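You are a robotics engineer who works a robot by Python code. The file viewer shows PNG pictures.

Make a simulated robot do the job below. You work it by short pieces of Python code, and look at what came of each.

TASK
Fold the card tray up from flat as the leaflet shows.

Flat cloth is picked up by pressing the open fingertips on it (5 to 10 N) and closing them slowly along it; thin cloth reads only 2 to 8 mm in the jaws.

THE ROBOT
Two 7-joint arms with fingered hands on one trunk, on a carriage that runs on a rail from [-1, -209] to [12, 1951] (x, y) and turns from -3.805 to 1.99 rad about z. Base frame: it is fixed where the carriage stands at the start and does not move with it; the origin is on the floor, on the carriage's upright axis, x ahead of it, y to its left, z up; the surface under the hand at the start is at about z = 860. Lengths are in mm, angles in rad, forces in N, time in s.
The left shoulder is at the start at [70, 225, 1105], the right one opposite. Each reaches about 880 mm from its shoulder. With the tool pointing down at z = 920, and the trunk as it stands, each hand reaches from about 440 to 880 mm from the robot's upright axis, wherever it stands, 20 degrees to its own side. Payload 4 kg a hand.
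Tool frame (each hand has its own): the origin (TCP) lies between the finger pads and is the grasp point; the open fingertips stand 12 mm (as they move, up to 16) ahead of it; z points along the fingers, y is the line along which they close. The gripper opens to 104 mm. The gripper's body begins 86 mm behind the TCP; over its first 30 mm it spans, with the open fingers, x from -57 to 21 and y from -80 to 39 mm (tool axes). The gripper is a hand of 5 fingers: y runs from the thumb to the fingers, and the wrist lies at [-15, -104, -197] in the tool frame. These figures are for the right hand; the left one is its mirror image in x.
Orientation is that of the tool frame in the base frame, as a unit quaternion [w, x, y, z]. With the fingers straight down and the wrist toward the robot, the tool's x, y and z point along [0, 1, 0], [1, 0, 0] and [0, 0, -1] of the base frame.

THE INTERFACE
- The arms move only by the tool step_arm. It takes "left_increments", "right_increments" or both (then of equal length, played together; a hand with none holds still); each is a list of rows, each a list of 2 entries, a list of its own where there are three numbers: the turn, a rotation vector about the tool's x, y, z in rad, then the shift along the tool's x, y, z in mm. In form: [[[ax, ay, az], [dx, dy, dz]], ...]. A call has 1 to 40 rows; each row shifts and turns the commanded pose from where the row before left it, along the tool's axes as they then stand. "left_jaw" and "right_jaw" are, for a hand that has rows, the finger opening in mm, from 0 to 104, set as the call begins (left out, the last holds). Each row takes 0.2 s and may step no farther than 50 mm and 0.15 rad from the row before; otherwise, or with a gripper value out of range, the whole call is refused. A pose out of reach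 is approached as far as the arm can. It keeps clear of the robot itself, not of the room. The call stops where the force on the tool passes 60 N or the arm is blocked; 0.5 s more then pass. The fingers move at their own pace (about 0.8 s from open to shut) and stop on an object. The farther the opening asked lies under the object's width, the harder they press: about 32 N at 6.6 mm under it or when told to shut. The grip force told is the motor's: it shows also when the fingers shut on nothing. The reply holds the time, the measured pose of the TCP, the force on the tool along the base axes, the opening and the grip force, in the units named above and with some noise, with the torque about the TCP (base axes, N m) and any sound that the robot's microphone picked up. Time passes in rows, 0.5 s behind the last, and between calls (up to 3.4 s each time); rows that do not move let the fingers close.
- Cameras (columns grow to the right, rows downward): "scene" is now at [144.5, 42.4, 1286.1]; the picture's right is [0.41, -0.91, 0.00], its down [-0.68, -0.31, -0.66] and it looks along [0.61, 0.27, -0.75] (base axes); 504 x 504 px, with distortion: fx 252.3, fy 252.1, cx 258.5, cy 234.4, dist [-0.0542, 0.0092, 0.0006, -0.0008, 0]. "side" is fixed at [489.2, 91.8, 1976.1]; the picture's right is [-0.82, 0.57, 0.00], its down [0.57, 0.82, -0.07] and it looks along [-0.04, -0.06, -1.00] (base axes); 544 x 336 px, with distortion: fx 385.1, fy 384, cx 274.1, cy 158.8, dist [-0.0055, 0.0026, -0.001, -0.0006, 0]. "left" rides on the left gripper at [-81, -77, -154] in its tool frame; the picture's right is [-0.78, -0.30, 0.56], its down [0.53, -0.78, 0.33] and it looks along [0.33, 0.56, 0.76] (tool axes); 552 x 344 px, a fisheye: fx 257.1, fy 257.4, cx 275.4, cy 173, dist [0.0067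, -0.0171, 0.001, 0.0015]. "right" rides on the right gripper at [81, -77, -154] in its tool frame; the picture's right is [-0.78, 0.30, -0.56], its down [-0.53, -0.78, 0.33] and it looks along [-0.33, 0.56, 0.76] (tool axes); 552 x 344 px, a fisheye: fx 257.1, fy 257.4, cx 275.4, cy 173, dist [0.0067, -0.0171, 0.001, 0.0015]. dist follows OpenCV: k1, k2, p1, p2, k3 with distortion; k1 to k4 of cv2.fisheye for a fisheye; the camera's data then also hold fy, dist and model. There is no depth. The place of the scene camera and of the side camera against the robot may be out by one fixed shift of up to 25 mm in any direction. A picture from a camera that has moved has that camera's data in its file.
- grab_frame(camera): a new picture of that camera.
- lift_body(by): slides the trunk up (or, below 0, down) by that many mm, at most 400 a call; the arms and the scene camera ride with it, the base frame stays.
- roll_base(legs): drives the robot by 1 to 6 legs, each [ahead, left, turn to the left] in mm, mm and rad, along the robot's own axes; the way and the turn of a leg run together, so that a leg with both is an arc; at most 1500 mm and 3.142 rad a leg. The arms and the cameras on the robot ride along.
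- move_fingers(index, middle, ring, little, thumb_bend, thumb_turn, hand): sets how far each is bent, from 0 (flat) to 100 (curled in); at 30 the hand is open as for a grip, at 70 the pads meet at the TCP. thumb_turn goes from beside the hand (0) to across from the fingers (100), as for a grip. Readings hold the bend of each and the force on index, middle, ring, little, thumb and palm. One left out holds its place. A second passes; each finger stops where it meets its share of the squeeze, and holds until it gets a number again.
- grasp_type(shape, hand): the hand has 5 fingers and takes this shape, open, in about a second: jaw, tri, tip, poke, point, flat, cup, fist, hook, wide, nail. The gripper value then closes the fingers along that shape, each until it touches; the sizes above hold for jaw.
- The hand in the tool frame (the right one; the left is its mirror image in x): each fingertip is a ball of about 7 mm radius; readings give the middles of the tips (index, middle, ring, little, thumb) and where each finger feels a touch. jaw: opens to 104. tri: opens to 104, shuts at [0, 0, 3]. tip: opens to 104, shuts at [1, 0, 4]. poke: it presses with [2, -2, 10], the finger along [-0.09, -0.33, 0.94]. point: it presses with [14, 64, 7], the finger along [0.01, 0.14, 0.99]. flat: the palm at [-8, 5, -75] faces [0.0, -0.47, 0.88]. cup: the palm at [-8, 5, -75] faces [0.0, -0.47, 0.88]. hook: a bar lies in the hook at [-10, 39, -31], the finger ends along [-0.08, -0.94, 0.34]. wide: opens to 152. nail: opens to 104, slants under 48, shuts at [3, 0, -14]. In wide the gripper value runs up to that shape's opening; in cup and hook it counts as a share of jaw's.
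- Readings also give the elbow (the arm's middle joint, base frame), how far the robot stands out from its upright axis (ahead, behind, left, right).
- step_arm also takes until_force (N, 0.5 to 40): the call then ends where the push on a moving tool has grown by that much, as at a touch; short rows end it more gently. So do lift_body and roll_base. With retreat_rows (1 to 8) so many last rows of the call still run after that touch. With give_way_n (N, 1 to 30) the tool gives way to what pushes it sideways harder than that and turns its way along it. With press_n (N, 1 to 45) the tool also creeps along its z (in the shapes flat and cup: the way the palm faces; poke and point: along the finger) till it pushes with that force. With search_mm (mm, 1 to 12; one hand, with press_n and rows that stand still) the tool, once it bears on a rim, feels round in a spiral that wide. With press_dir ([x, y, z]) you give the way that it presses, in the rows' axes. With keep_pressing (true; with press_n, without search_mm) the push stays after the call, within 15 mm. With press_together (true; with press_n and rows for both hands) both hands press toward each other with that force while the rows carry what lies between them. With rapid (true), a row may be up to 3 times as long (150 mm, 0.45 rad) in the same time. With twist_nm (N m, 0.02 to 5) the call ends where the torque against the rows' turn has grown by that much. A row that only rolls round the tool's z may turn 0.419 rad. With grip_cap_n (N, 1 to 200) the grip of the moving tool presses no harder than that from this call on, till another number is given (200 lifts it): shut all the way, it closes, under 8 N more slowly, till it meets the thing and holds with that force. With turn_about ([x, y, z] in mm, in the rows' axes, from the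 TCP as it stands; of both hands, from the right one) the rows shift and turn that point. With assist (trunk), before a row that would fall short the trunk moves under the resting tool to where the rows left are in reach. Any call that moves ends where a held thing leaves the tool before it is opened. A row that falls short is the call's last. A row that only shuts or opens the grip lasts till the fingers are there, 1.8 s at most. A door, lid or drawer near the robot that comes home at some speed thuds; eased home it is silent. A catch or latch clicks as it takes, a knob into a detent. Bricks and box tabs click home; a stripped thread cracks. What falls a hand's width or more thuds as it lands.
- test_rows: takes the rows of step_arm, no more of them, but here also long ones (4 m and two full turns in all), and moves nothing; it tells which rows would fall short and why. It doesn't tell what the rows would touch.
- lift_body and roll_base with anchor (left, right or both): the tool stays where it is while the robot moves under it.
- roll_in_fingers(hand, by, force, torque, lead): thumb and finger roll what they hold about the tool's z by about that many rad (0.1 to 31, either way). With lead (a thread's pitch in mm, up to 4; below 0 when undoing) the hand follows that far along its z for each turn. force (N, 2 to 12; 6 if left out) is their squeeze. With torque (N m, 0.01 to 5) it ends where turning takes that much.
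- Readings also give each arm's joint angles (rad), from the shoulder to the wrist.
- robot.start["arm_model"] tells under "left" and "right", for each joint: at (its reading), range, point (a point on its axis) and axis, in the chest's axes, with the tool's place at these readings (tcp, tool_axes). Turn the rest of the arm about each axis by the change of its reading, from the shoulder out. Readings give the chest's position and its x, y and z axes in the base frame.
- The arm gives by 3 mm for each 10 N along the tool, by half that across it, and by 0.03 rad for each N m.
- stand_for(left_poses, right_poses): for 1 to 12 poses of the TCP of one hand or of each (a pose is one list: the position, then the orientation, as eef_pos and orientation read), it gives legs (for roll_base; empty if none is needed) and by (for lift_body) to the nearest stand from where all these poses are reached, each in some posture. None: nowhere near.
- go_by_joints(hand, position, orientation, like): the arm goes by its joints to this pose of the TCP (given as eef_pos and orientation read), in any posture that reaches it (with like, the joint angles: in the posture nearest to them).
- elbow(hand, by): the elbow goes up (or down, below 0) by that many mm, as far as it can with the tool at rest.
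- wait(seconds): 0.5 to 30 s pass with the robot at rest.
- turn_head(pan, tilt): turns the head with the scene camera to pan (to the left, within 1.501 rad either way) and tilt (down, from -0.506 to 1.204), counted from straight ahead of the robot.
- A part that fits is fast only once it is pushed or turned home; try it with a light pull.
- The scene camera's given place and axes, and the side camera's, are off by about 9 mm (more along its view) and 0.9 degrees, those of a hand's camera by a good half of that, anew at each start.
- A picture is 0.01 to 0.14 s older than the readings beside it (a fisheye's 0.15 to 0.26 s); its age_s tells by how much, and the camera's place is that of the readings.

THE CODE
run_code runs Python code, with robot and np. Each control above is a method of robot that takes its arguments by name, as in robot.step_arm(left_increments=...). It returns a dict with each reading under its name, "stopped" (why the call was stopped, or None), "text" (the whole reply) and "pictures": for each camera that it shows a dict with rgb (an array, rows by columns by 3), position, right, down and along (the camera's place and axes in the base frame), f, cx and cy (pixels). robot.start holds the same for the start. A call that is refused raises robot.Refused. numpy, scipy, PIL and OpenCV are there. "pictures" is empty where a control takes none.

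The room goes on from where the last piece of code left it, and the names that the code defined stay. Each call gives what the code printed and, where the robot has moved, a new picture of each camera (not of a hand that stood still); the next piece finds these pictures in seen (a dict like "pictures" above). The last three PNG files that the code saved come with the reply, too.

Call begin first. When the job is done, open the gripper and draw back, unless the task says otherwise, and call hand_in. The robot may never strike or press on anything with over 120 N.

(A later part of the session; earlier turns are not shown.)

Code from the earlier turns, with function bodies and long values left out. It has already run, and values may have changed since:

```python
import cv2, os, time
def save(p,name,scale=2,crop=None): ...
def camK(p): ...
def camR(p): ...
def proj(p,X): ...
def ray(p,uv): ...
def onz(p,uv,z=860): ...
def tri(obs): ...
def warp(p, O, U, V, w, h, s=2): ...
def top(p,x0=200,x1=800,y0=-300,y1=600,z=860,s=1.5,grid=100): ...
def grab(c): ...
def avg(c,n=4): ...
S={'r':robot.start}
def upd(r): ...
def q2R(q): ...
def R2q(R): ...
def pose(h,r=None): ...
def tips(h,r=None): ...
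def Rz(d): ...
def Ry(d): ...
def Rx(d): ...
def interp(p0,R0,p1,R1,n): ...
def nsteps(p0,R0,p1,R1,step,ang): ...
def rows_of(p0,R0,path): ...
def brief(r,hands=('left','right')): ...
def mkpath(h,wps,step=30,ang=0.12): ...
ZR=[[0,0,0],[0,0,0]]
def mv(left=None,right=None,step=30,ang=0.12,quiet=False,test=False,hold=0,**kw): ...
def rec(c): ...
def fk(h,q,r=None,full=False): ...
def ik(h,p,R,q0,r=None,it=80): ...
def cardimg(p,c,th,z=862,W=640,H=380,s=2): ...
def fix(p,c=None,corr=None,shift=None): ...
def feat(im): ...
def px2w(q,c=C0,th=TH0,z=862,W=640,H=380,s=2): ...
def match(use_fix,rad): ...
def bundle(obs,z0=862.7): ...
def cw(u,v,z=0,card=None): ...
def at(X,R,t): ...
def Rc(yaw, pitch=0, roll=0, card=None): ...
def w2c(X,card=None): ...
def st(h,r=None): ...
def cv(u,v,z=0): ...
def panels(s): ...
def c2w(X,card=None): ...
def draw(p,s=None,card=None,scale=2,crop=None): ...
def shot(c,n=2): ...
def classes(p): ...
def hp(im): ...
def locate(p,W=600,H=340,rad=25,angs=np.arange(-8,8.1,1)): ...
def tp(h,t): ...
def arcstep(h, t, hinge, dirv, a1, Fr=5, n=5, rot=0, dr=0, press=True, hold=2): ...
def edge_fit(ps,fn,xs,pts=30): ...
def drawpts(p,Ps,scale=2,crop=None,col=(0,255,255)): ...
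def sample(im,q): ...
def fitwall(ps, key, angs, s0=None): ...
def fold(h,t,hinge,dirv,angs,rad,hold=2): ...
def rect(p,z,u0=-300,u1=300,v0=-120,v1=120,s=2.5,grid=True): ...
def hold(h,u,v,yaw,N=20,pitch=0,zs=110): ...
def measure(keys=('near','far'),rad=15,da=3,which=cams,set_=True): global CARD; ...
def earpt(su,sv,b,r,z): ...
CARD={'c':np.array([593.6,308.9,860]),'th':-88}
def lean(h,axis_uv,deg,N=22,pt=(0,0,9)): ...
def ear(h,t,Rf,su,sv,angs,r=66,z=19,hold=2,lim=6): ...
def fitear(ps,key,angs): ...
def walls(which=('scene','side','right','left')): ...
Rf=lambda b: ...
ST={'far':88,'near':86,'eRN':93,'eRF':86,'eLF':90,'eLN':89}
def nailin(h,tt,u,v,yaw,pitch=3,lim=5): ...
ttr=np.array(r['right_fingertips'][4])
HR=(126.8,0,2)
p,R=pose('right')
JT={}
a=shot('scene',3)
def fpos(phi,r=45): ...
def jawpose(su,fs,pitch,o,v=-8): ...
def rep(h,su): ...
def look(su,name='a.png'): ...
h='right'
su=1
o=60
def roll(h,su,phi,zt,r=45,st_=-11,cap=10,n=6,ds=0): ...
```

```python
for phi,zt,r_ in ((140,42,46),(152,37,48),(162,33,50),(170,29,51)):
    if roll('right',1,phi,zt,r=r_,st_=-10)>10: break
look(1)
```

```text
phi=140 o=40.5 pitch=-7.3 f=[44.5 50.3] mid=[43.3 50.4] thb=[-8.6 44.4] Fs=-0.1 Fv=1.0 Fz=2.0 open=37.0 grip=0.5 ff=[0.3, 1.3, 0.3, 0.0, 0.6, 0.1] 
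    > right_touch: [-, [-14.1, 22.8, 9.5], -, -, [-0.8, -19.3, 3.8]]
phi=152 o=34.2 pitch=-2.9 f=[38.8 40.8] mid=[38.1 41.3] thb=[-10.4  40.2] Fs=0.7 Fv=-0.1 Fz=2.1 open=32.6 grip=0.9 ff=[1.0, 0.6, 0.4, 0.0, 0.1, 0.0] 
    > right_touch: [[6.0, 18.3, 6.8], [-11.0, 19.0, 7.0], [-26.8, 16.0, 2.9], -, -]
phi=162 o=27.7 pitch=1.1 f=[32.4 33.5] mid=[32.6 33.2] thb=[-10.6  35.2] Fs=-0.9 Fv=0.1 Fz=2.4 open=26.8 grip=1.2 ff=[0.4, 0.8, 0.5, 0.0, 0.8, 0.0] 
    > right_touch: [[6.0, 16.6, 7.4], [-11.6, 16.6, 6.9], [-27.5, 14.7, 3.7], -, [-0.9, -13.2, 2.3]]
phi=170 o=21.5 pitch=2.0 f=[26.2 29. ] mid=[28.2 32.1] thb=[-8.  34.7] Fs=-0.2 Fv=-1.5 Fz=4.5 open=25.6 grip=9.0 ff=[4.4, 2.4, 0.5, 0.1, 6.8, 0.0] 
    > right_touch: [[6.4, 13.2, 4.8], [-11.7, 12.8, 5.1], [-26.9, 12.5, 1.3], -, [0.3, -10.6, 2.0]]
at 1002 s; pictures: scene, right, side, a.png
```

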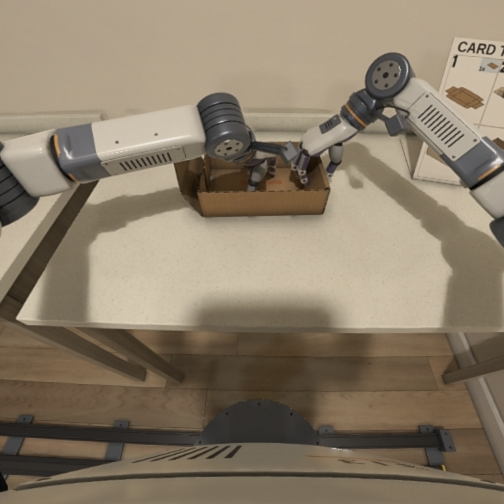

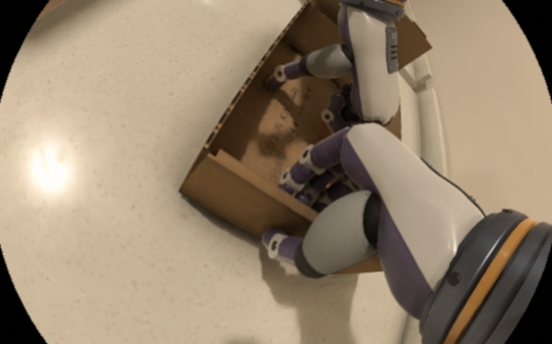

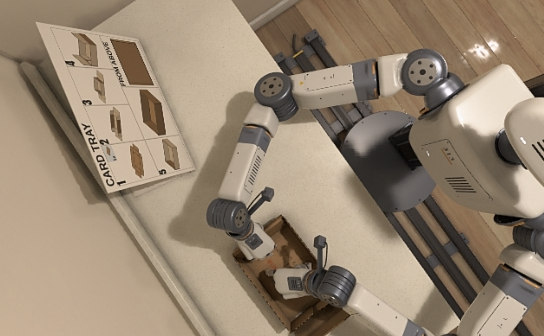

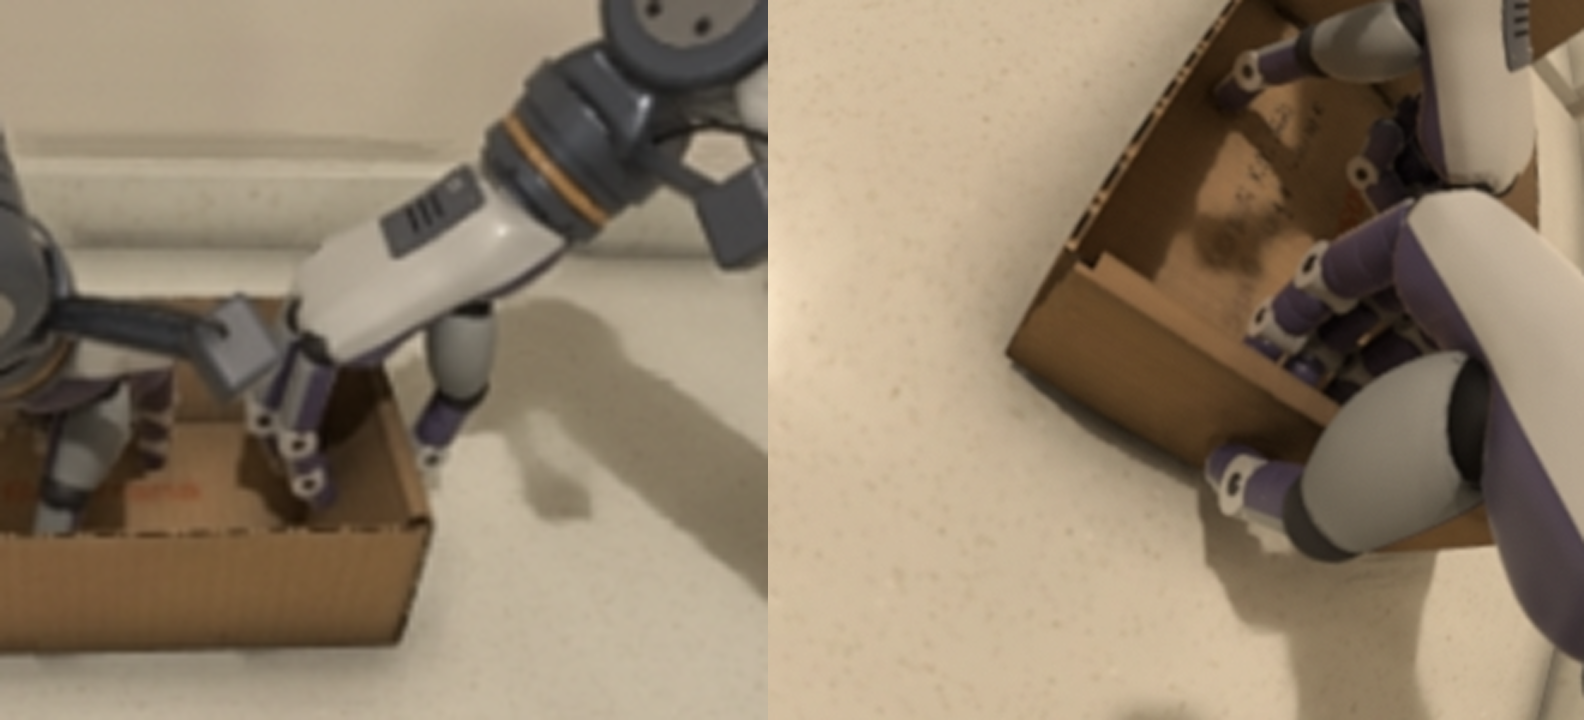

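```python
a=shot('left',4); ST.update(endR=90,inR=163)
save(a,'a.png',4,(190,0,500,220)); save(draw(a,scale=4,crop=(190,0,500,220)),'b.png',1)
```

```text
at 1004 s; pictures: a.png, b.png
```

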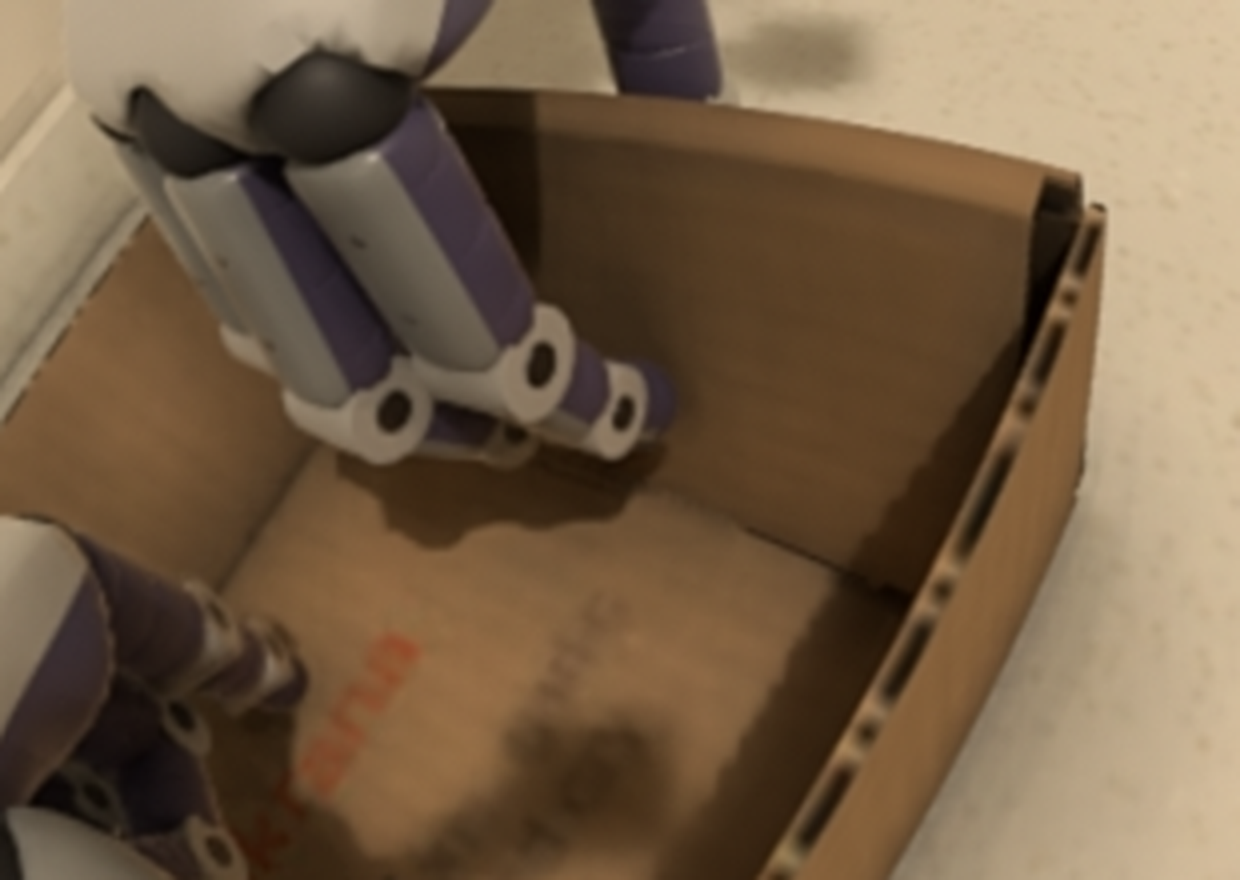

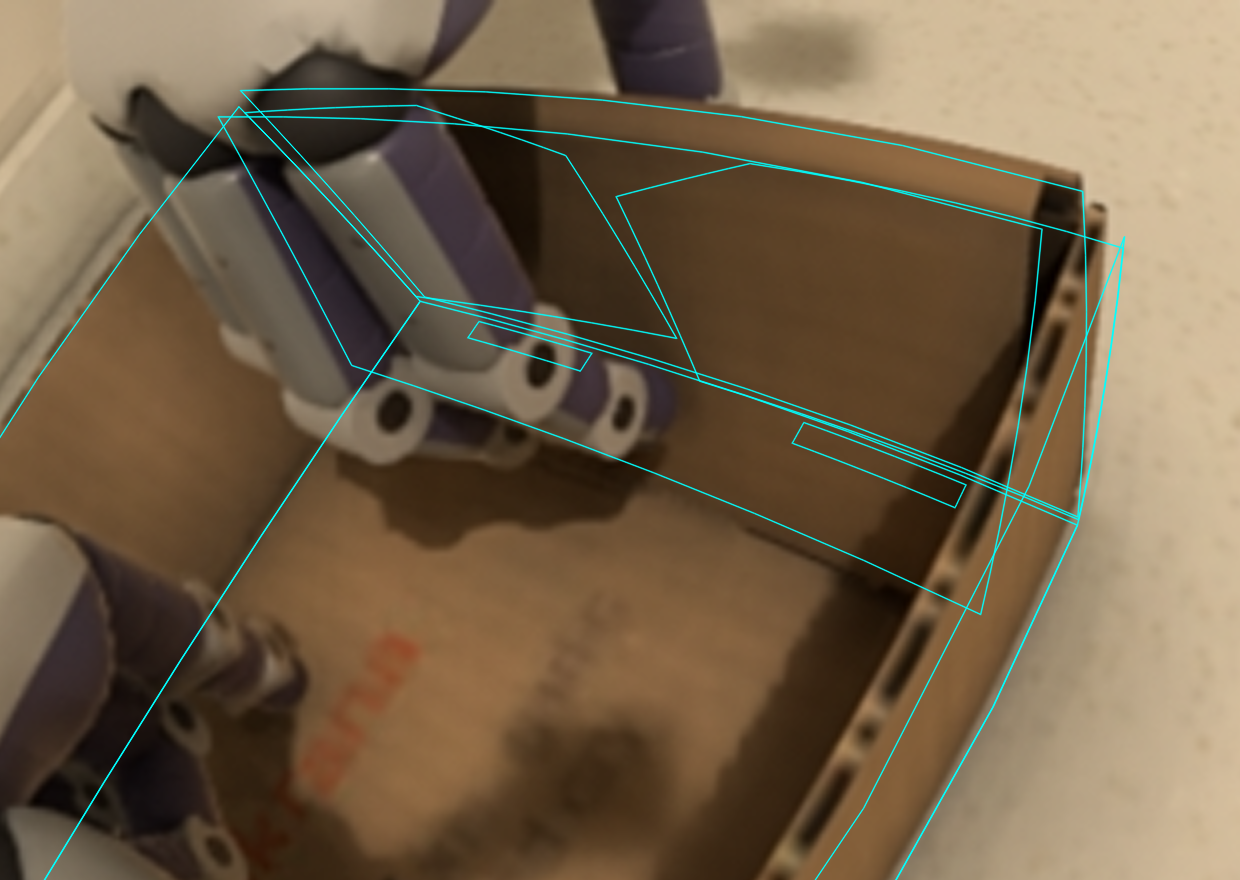

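```python
def sq(h,su,o,cap,ds=0,dz=0,n=4):
    p0,R0=pose(h); rows=rows_of(p0,R0,interp(p0,R0,p0+cv(-su*ds,0,dz),R0,n))+[ZR]*4
    upd(robot.step_arm(**{h+'_increments':rows,h+'_jaw':o},grip_cap_n=cap)); print(f'o={o} cap={cap}',end=' '); return rep(h,su)
sq('right',1,21,10,ds=0,dz=3)
sq('right',1,18,16,ds=-2,dz=1)
a=shot('left',3); save(a,'a.png',4,(190,0,500,220))
```

```text
o=21 cap=10 mid=[28.6 31.9] thb=[-7.4 35.4] Fs=1.0 Fv=-1.3 Fz=2.7 open=21.7 grip=4.3 ff=[4.5, 2.6, 0.6, 0.0, 5.8, 0.1] 
    > right_touch: [[5.6, 12.6, 5.6], [-10.6, 13.4, 5.9], [-26.5, 12.0, 1.5], -, [-0.2, -10.9, 1.6]]
o=18 cap=16 mid=[26.2 31.4] thb=[-7.1 35. ] Fs=1.4 Fv=-2.0 Fz=0.5 open=21.1 grip=14.4 ff=[7.2, 4.7, 1.1, 0.0, 11.5, 0.0] 
    > right_touch: [[6.3, 13.5, 5.1], [-11.1, 12.8, 5.7], [-27.0, 11.7, 1.1], -, [0.1, -9.3, 1.7]]
at 1011 s; pictures: scene, right, side, a.png
```

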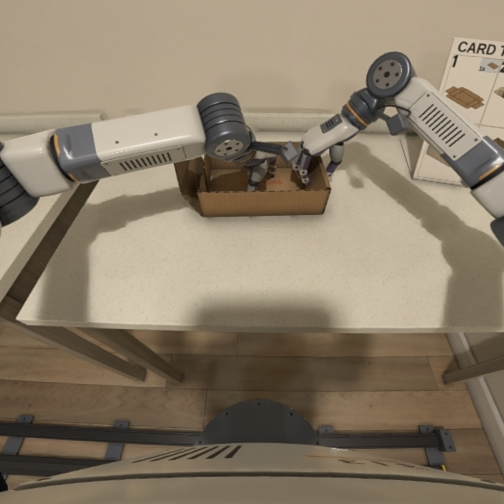

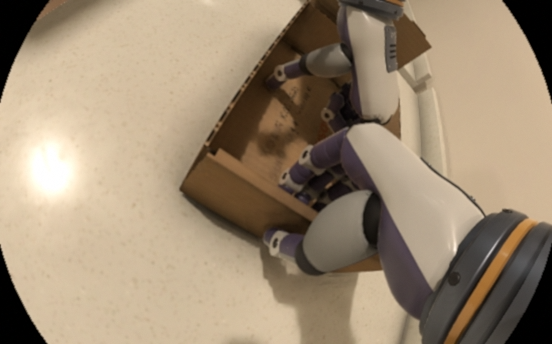

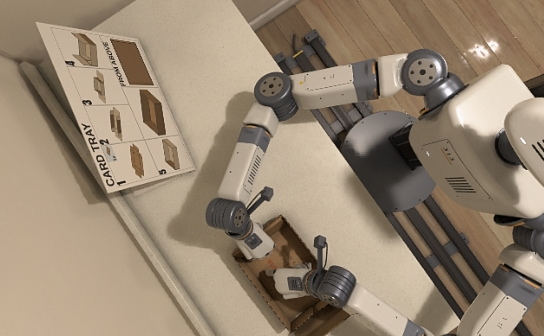

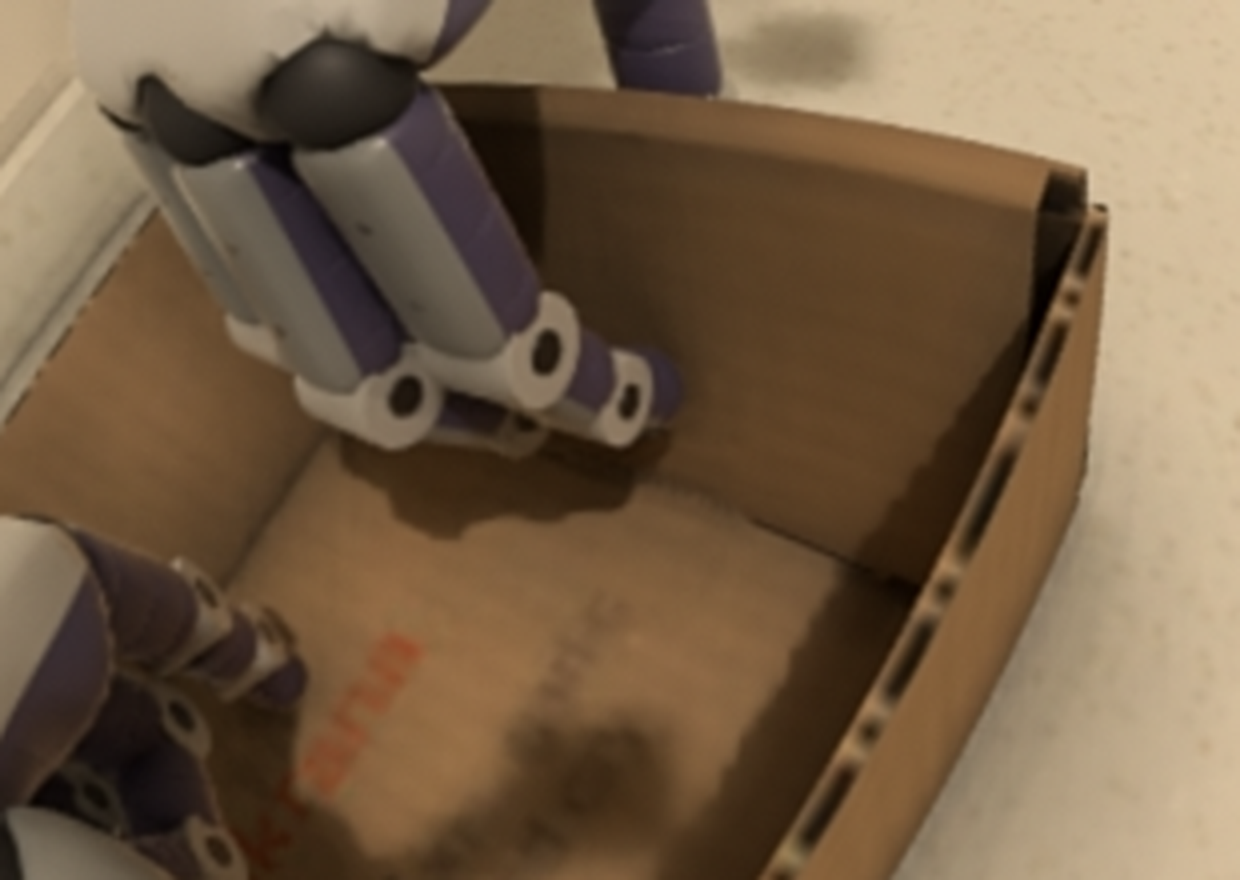

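```python
sq('right',1,14,22,ds=-1.5,dz=1.5)
a=shot('left',3); save(a,'a.png',4,(190,0,500,220)); st('left')
```

```text
o=14 cap=22 mid=[24.3 32.1] thb=[-7.7 35.6] Fs=4.0 Fv=-1.3 Fz=-0.2 open=18.4 grip=21.1 ff=[10.1, 6.2, 2.5, 0.0, 15.6, 0.1] 
    > right_touch: [[6.7, 13.3, 5.5], [-12.1, 13.5, 6.4], [-27.6, 12.2, 2.2], -, [-0.1, -10.8, 1.8]]
left tcp=[-0.7 -2.9 10.7] idx=[26.3 44.8  8. ] thb=[-29.  -55.9   9. ] F=[-1.   0.4 24.1] ff=[11.5, 0.0, 0.0, 0.0, 12.8, 0.0] touch=[[-3.7, 59.1, 8.8], None, None, None, [-3.3, -66.1, 7.0]]
at 1015 s; pictures: scene, side, a.png
```

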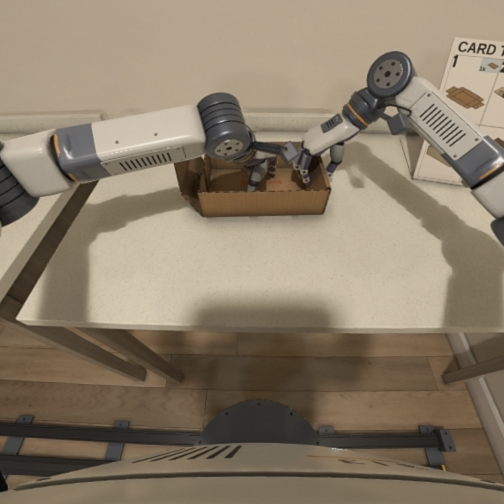

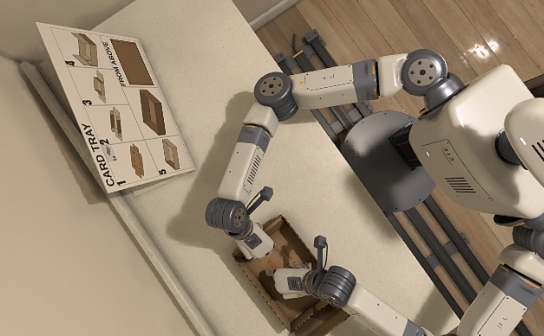

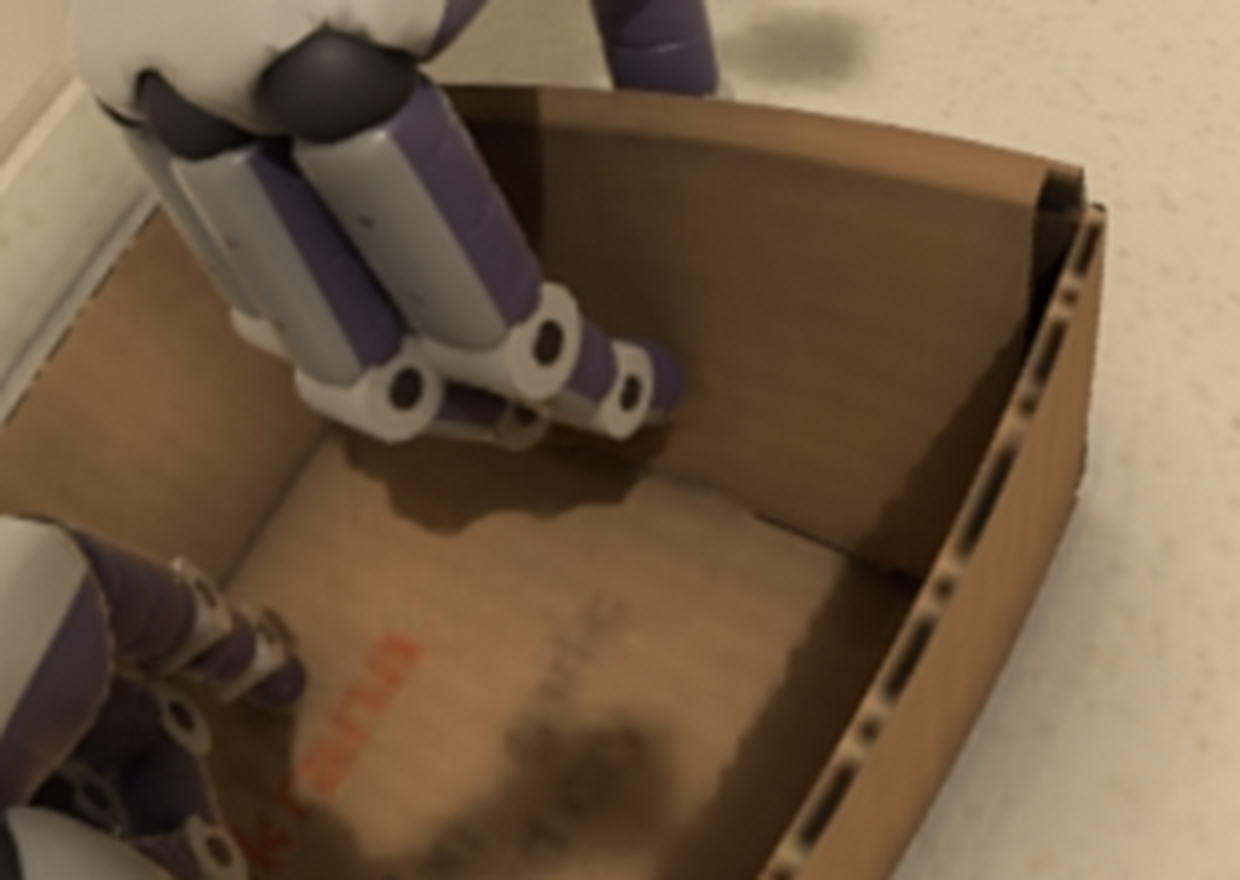

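```python
roll('right',1,161,24,r=56,st_=-10,cap=12,n=2,ds=0)
f=np.array([34.,19]); 
def pinch(h,su,fs,ts,cap,n=5,o=None):
    d=np.array(fs,float)-np.array(ts,float); oo=float(np.hypot(*d)-14.7); pitch=-np.degrees(np.arctan2(d[1],d[0]))+np.degrees(1.3/np.hypot(*d))
    P=jawpose(su,fs,pitch,oo); p0,R0=pose(h)
    rows=rows_of(p0,R0,interp(p0,R0,P[0],P[1],n))+[ZR]*4
    upd(robot.step_arm(**{h+'_increments':rows,h+'_jaw':oo if o is None else o},grip_cap_n=cap))
    print(f'o={oo:.1f} pitch={pitch:.1f}',end=' '); return rep(h,su)
pinch('right',1,(35,18),(-10,21),12)
a=shot('left',3); save(a,'a.png',4,(190,0,500,220))
```

```text
phi=161 o=30.6 pitch=-3.8 f=[35.1 28.3] mid=[34.8 30.1] thb=[-13.   28.8] Fs=0.8 Fv=0.0 Fz=0.5 open=32.6 grip=0.0 ff=[0.8, 0.3, 0.0, 0.0, 0.1, 0.1] 
    > right_touch: [[6.8, 17.5, 5.8], [-10.9, 18.7, 6.0], -, -, -]
o=30.4 pitch=5.5 mid=[37.7 16.5] thb=[-9.6 22.8] Fs=0.4 Fv=-0.1 Fz=0.6 open=31.0 grip=0.0 ff=[0.4, 0.1, 0.1, 0.1, 0.3, 0.0] 
    > right_touch: [[6.3, 17.7, 6.5], -, -, -, [0.0, -16.6, 2.7]]
at 1021 s; pictures: scene, right, side, a.png
```

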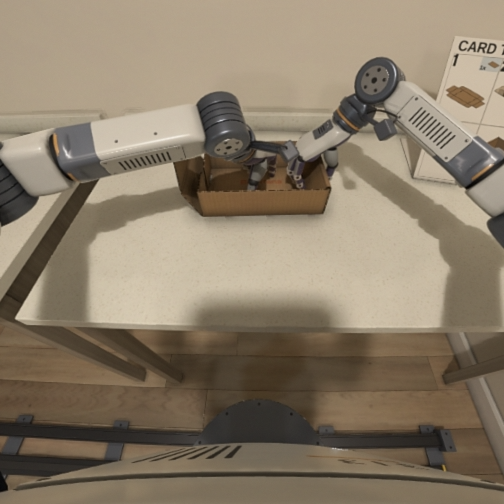

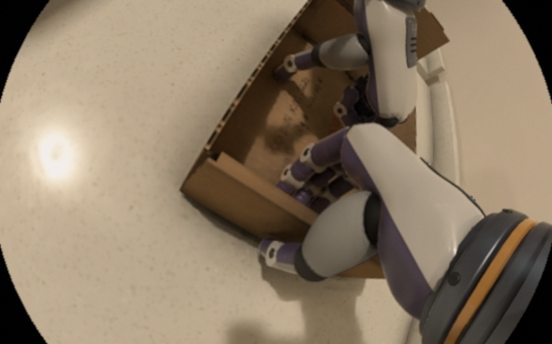

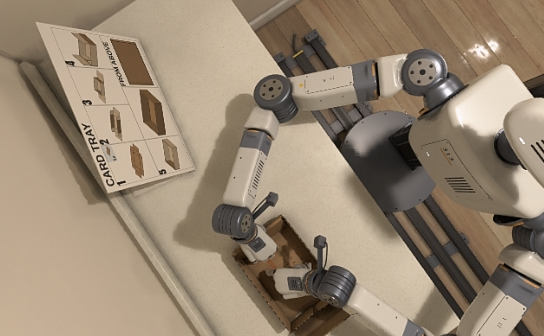

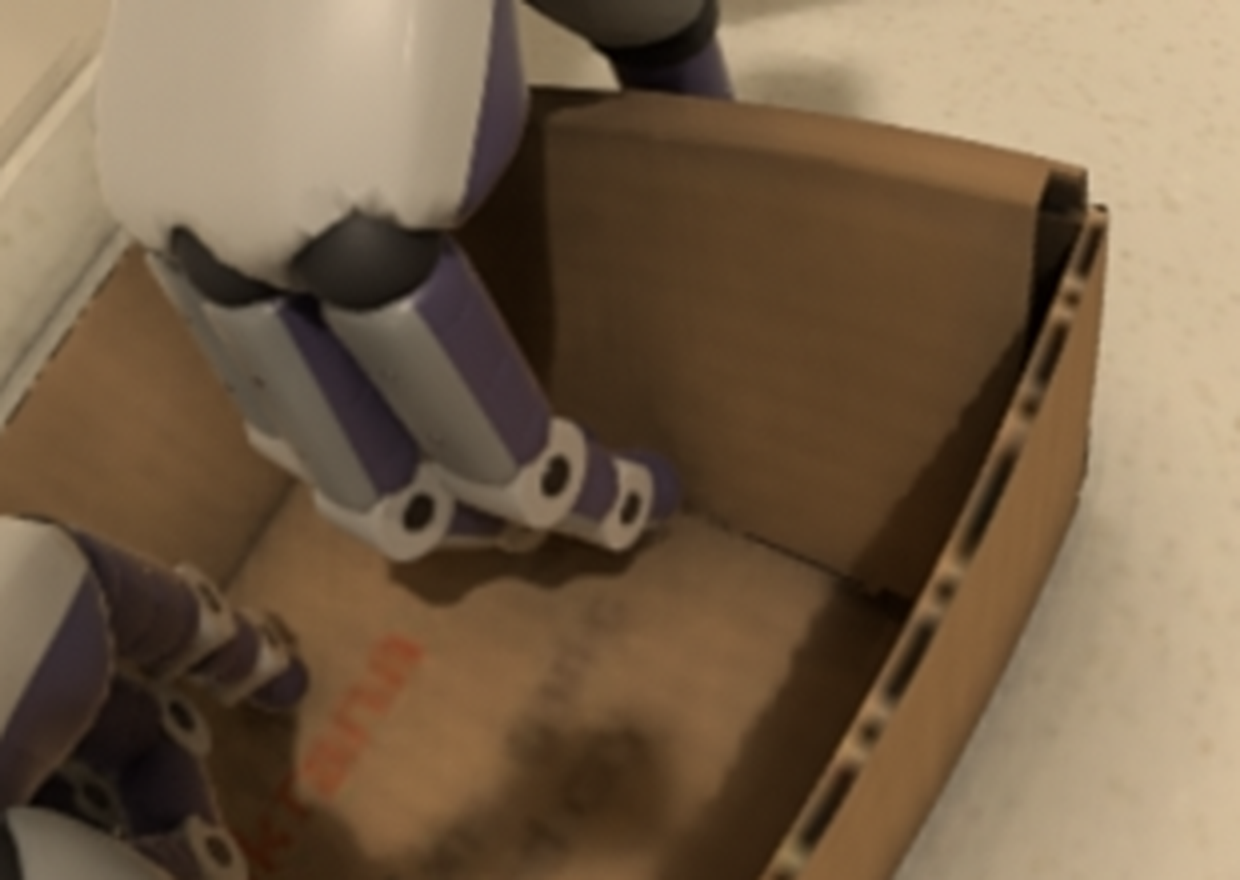

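```python
def Fsz(h,su):
    F=np.array(S['r'][h+'_mean force'])@Rz(CARD['th']); return -su*F[0],F[2]
sq('right',1,23,14,ds=-2.5,dz=1)
for o,cap in ((19,20),(15,26),(11,28)):
    fs,fz=Fsz('right',1)
    sq('right',1,o,cap,ds=float(np.clip(-1.2+0.3*fs,-3,1)),dz=float(np.clip(0.8+0.25*(fz+2),-1,2.5)))
    if 'click' in S['r']['text']: break
a=shot('left',3); save(a,'a.png',4,(190,0,500,220)); st('left')
```

```text
o=23 cap=14 mid=[30.  18.5] thb=[-7.2 22. ] Fs=-1.4 Fv=0.5 Fz=-0.9 open=23.8 grip=2.7 ff=[1.4, 0.2, 0.8, 0.0, 2.7, 0.1] 
    > right_touch: [[6.4, 12.9, 6.4], -, [-27.6, 12.7, 1.7], -, [0.6, -13.0, 1.5]]
o=19 cap=20 mid=[24.5 19.4] thb=[-8.2 23. ] Fs=-1.1 Fv=0.7 Fz=-0.2 open=19.0 grip=7.8 ff=[3.6, 3.0, 1.4, 0.1, 9.3, 0.0] 
    > right_touch: [[6.1, 10.8, 5.0], [-11.2, 11.5, 5.7], [-26.9, 9.7, 1.8], -, [0.7, -11.2, 2.2]]
o=15 cap=26 mid=[20.3 20.6] thb=[-8.4 24.2] Fs=-2.2 Fv=-0.1 Fz=-2.1 open=14.8 grip=2.5 ff=[1.3, 0.7, 0.5, 0.0, 4.4, 0.1] 
    > right_touch: [[5.9, 7.7, 4.2], [-10.9, 8.3, 5.0], [-26.2, 6.7, 0.7], -, [0.5, -10.0, 2.0]]
o=11 cap=28 mid=[15.1 21.1] thb=[-7.2 25.4] Fs=-3.0 Fv=0.4 Fz=-2.4 open=11.9 grip=9.0 ff=[3.5, 1.5, 1.0, 0.0, 8.8, 0.0] 
    > right_touch: [[6.5, 6.5, 3.9], [-11.0, 6.2, 4.1], [-26.9, 5.4, 1.0], -, [-0.9, -6.8, 1.7]]
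left tcp=[-0.5 -1.1 10.9] idx=[24.5 45.3  8.5] thb=[-28.7 -54.2   9.1] F=[-2.8 -0.3 24.7] ff=[12.8, 0.1, 0.1, 0.1, 11.9, 0.1] touch=[[-4.1, 58.4, 8.7], None, None, None, [-3.1, -65.6, 7.3]]
at 1032 s; pictures: scene, right, side, a.png
```

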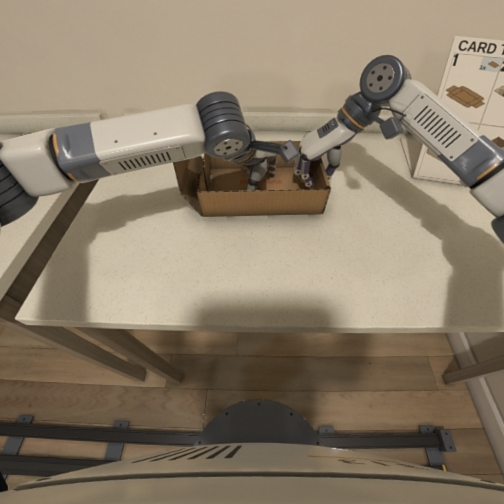

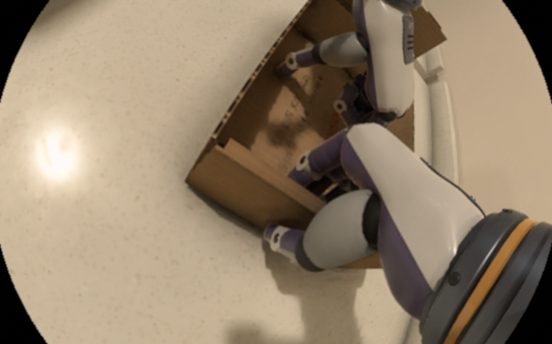

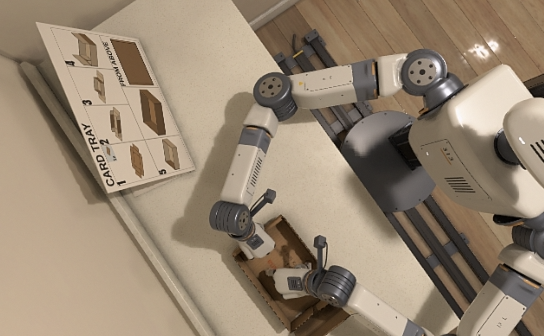

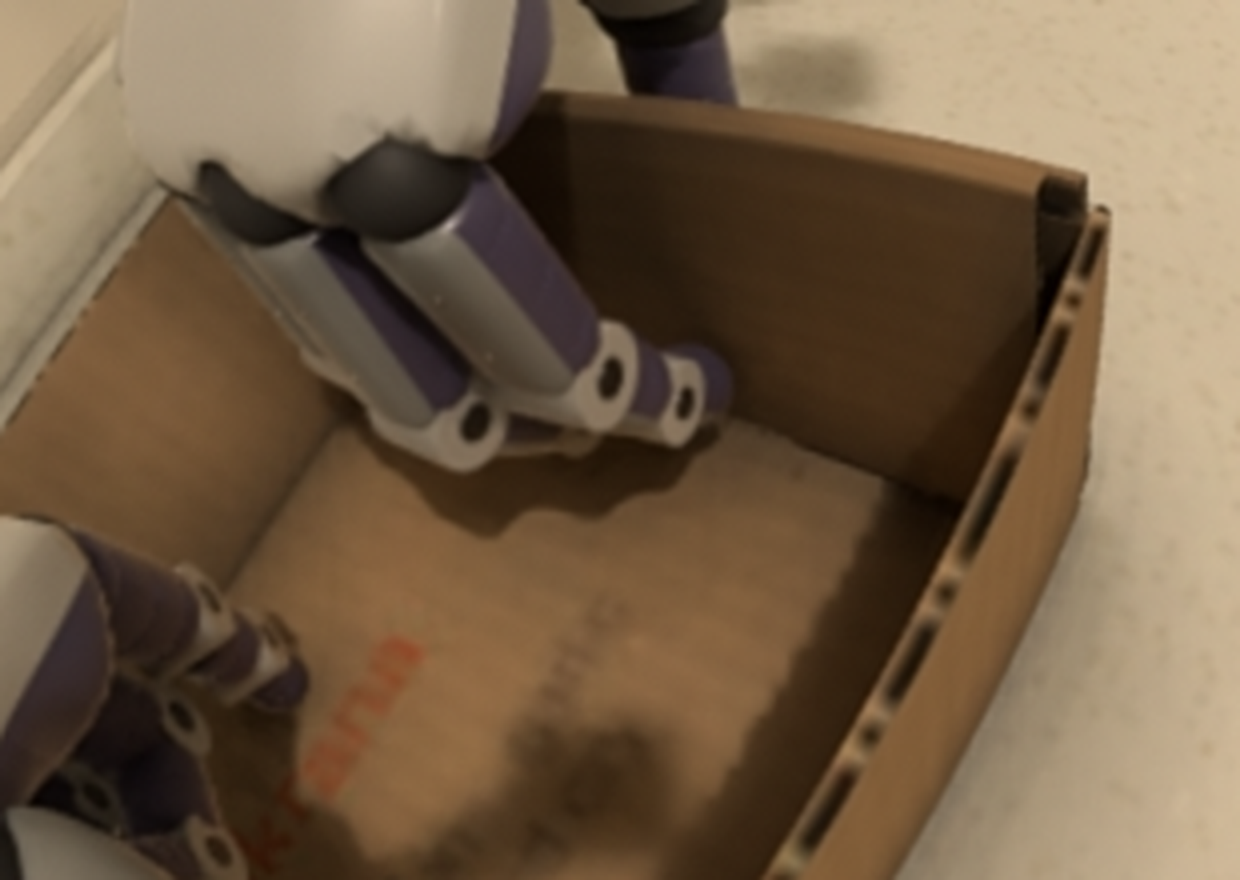

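```python
sq('right',1,7,18,ds=-1.5,dz=-1)
a=shot('left',3)
sq('right',1,7,18,ds=0,dz=-2)
b=shot('left',3)
save(np.hstack([a['rgb'][0:170,260:490],b['rgb'][0:170,260:490]]),'a.png',3.5); st('left')
```

```text
o=7 cap=18 mid=[12.8 22.5] thb=[-8.  25.7] Fs=-2.9 Fv=0.3 Fz=0.3 open=8.8 grip=5.6 ff=[2.2, 0.3, 0.7, 0.0, 6.0, 0.1] 
    > right_touch: [[6.7, 4.1, 4.1], [-11.7, 3.7, 3.8], [-27.3, 3.5, 1.5], -, [-0.2, -5.8, 1.2]]
o=7 cap=18 mid=[14.7 20.9] thb=[-7.7 24. ] Fs=-1.1 Fv=0.5 Fz=2.3 open=8.4 grip=8.2 ff=[0.6, 0.1, 0.8, 0.1, 2.5, 0.1] 
    > right_touch: [[4.9, 4.2, 3.9], -, [-27.7, 3.1, 0.9], -, [-0.6, -6.9, 2.0]]
    > heard: click, click
left tcp=[-0.5 -1.2 10.9] idx=[24.5 45.2  8.4] thb=[-28.7 -54.3   9.1] F=[-1.9  0.7 24.4] ff=[12.3, 0.0, 0.0, 0.0, 12.0, 0.1] touch=[[-2.9, 57.7, 8.6], None, None, None, [-2.8, -65.9, 6.5]] 
   >> heard: click, click
at 1040 s; pictures: scene, right, side, a.png
```

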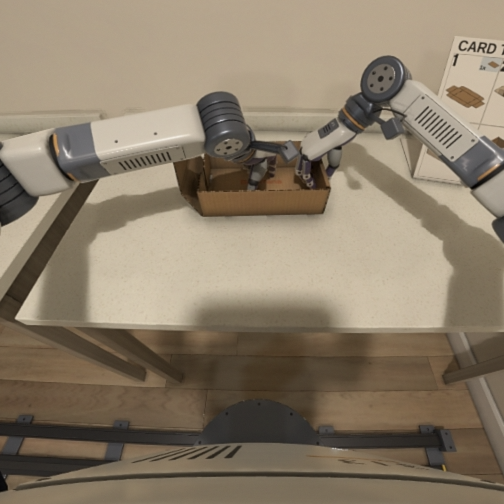

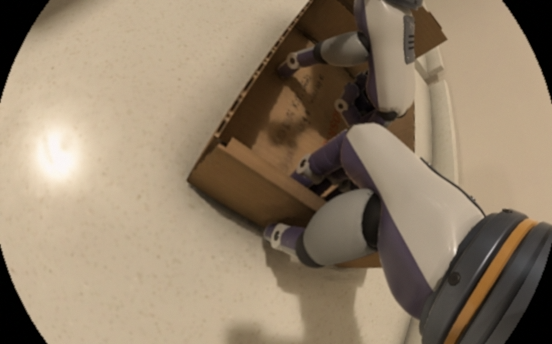

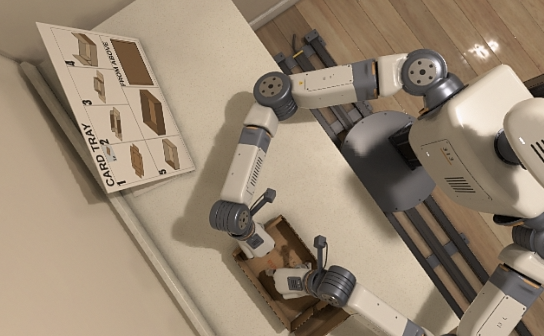

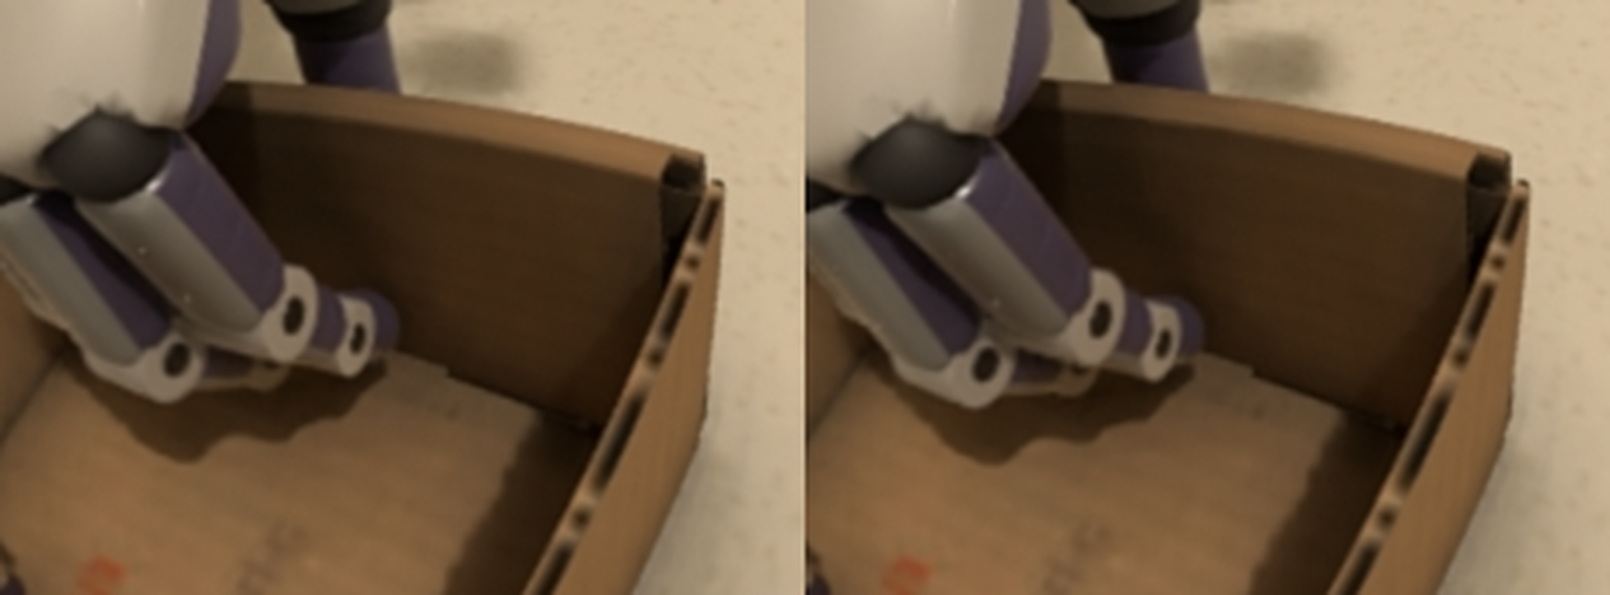

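```python
sq('right',1,3.5,12,ds=0,dz=-2)
sq('right',1,32,12,ds=0,dz=0)
p,R=pose('right'); mv(right=[(p+[0,0,25],Rc(180)),p+[0,0,110],(cw(230,-20,170),Rc(165))],step=10,quiet=True,hold=2); rep('right',1)
b=shot('left',4); ST.update(endR=90,inR=180)
save(b,'a.png',4,(190,0,500,220))
```

```text
o=3.5 cap=12 mid=[14.7 21.2] thb=[-6.8 21.8] Fs=-1.7 Fv=0.8 Fz=4.1 open=7.9 grip=12.2 ff=[5.2, 1.9, 2.2, 0.4, 11.2, 0.1] 
    > right_touch: [[5.6, 4.0, 2.6], [-10.7, 3.7, 4.7], [-27.3, 4.1, 1.4], [-42.1, 3.1, -12.0], [0.8, -5.3, 1.6]]
o=32 cap=12 mid=[27.5 17.4] thb=[-19.3  23. ] Fs=-0.1 Fv=0.1 Fz=0.3 open=29.7 grip=0.1 ff=[0.0, 0.0, 0.1, 0.0, 0.0, 0.1] 
mid=[-84.1 164.1] thb=[-126.7  165.7] Fs=-0.1 Fv=0.2 Fz=0.1 open=29.7 grip=0.2 ff=[0.1, 0.0, 0.0, 0.0, 0.1, 0.0]
at 1053 s; pictures: scene, right, side, a.png
```

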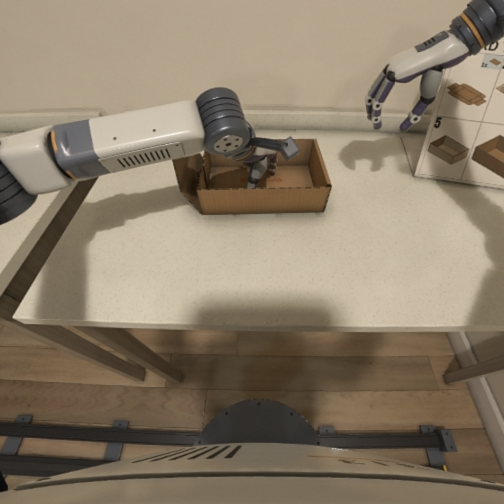

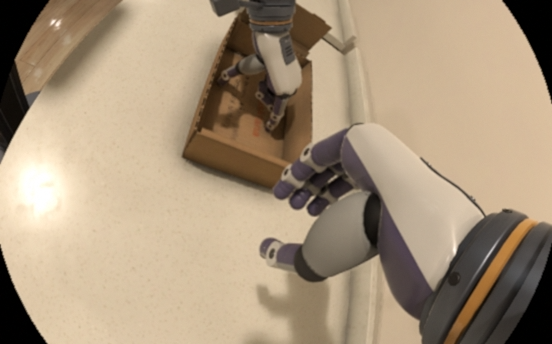

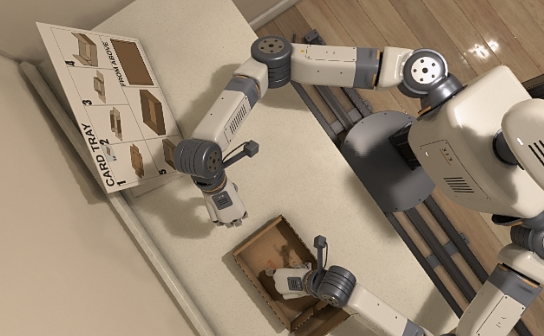

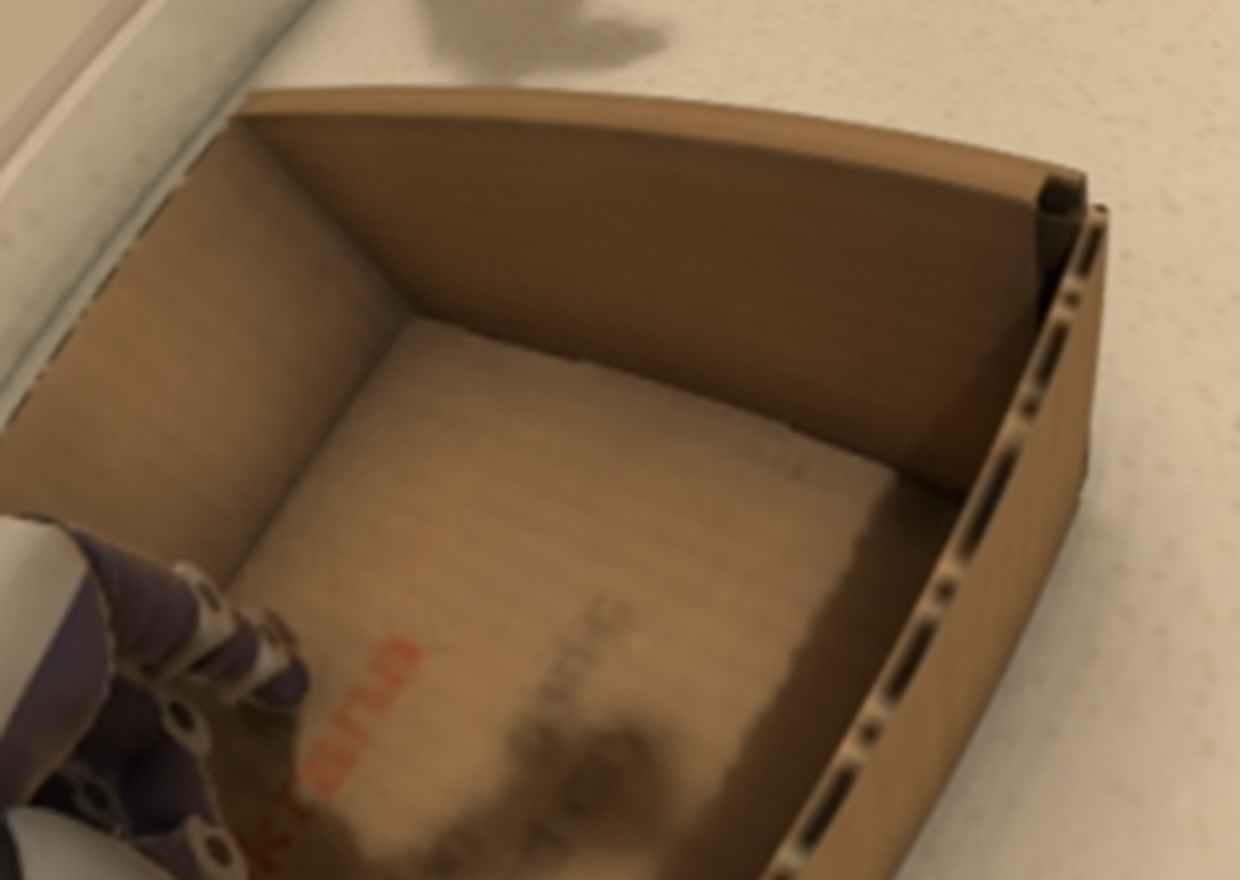

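```python
p,R=pose('left'); mv(left=[p+cv(0,3,30),p+cv(0,3,200),(cw(-260,-8,210),Rc(0,-28))],step=20,quiet=True,hold=1)
r=upd(robot.grasp_type(shape='jaw',hand='left'))
r=upd(robot.step_arm(left_increments=[ZR]*6,left_jaw=60,grip_cap_n=12)); print(r['left_fingertips'])
r=upd(robot.step_arm(right_increments=[ZR]*2,grip_cap_n=200))
r=upd(robot.grasp_type(shape='tip',hand='right')); r=upd(robot.wait(seconds=1.5))
ps=measure(da=2)
hold('right',28,-8,150,N=22,zs=125,pitch=-1)
a=shot('scene',3)
save(np.hstack([draw(a,scale=4,crop=(130,60,290,240)),cv2.resize(a['rgb'][60:240,130:290],None,fx=4,fy=4,interpolation=cv2.INTER_CUBIC)]),'a.png',1)
```

```text
[[-5.9, 36.6, 3.8], [10.5, 36.0, 3.8], [27.0, 37.4, -0.1], [42.4, 35.5, -11.3], [-0.4, -37.7, 3.6]]
left 0.23 -87.34 [597.44 316.8 ] [('near', 82.0, 3.6), ('far', 79.5, 1.6)]
right 0.4 -87.34 [591.72 310.53] [('near', 87.5, 5.1), ('far', 86.5, 1.3)]
scene 0.3 -87.34 [596.67 311.76] [('near', 86.5, 3.2), ('far', 89.5, 1.8)]
side 0.56 -87.59 [592.76 309.58] [('near', 88.0, 4.3), ('far', 87.5, 6.7)]
{'c': array([592.78, 309.94, 860.  ]), 'th': -87.52552576820065}
right tcp=[27.1 -9.6  9. ] idx=[-24.4  19.7   7.3] thb=[ 79.3 -38.7   8. ] F=[-0.   1.  17.7] ff=[3.1, 0.0, 0.0, 0.0, 18.6, 0.0] touch=[[0.4, 58.8, 6.9], None, None, None, [2.8, -65.5, 6.7]]
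at 1075 s; pictures: scene, right, left, side, a.png
```

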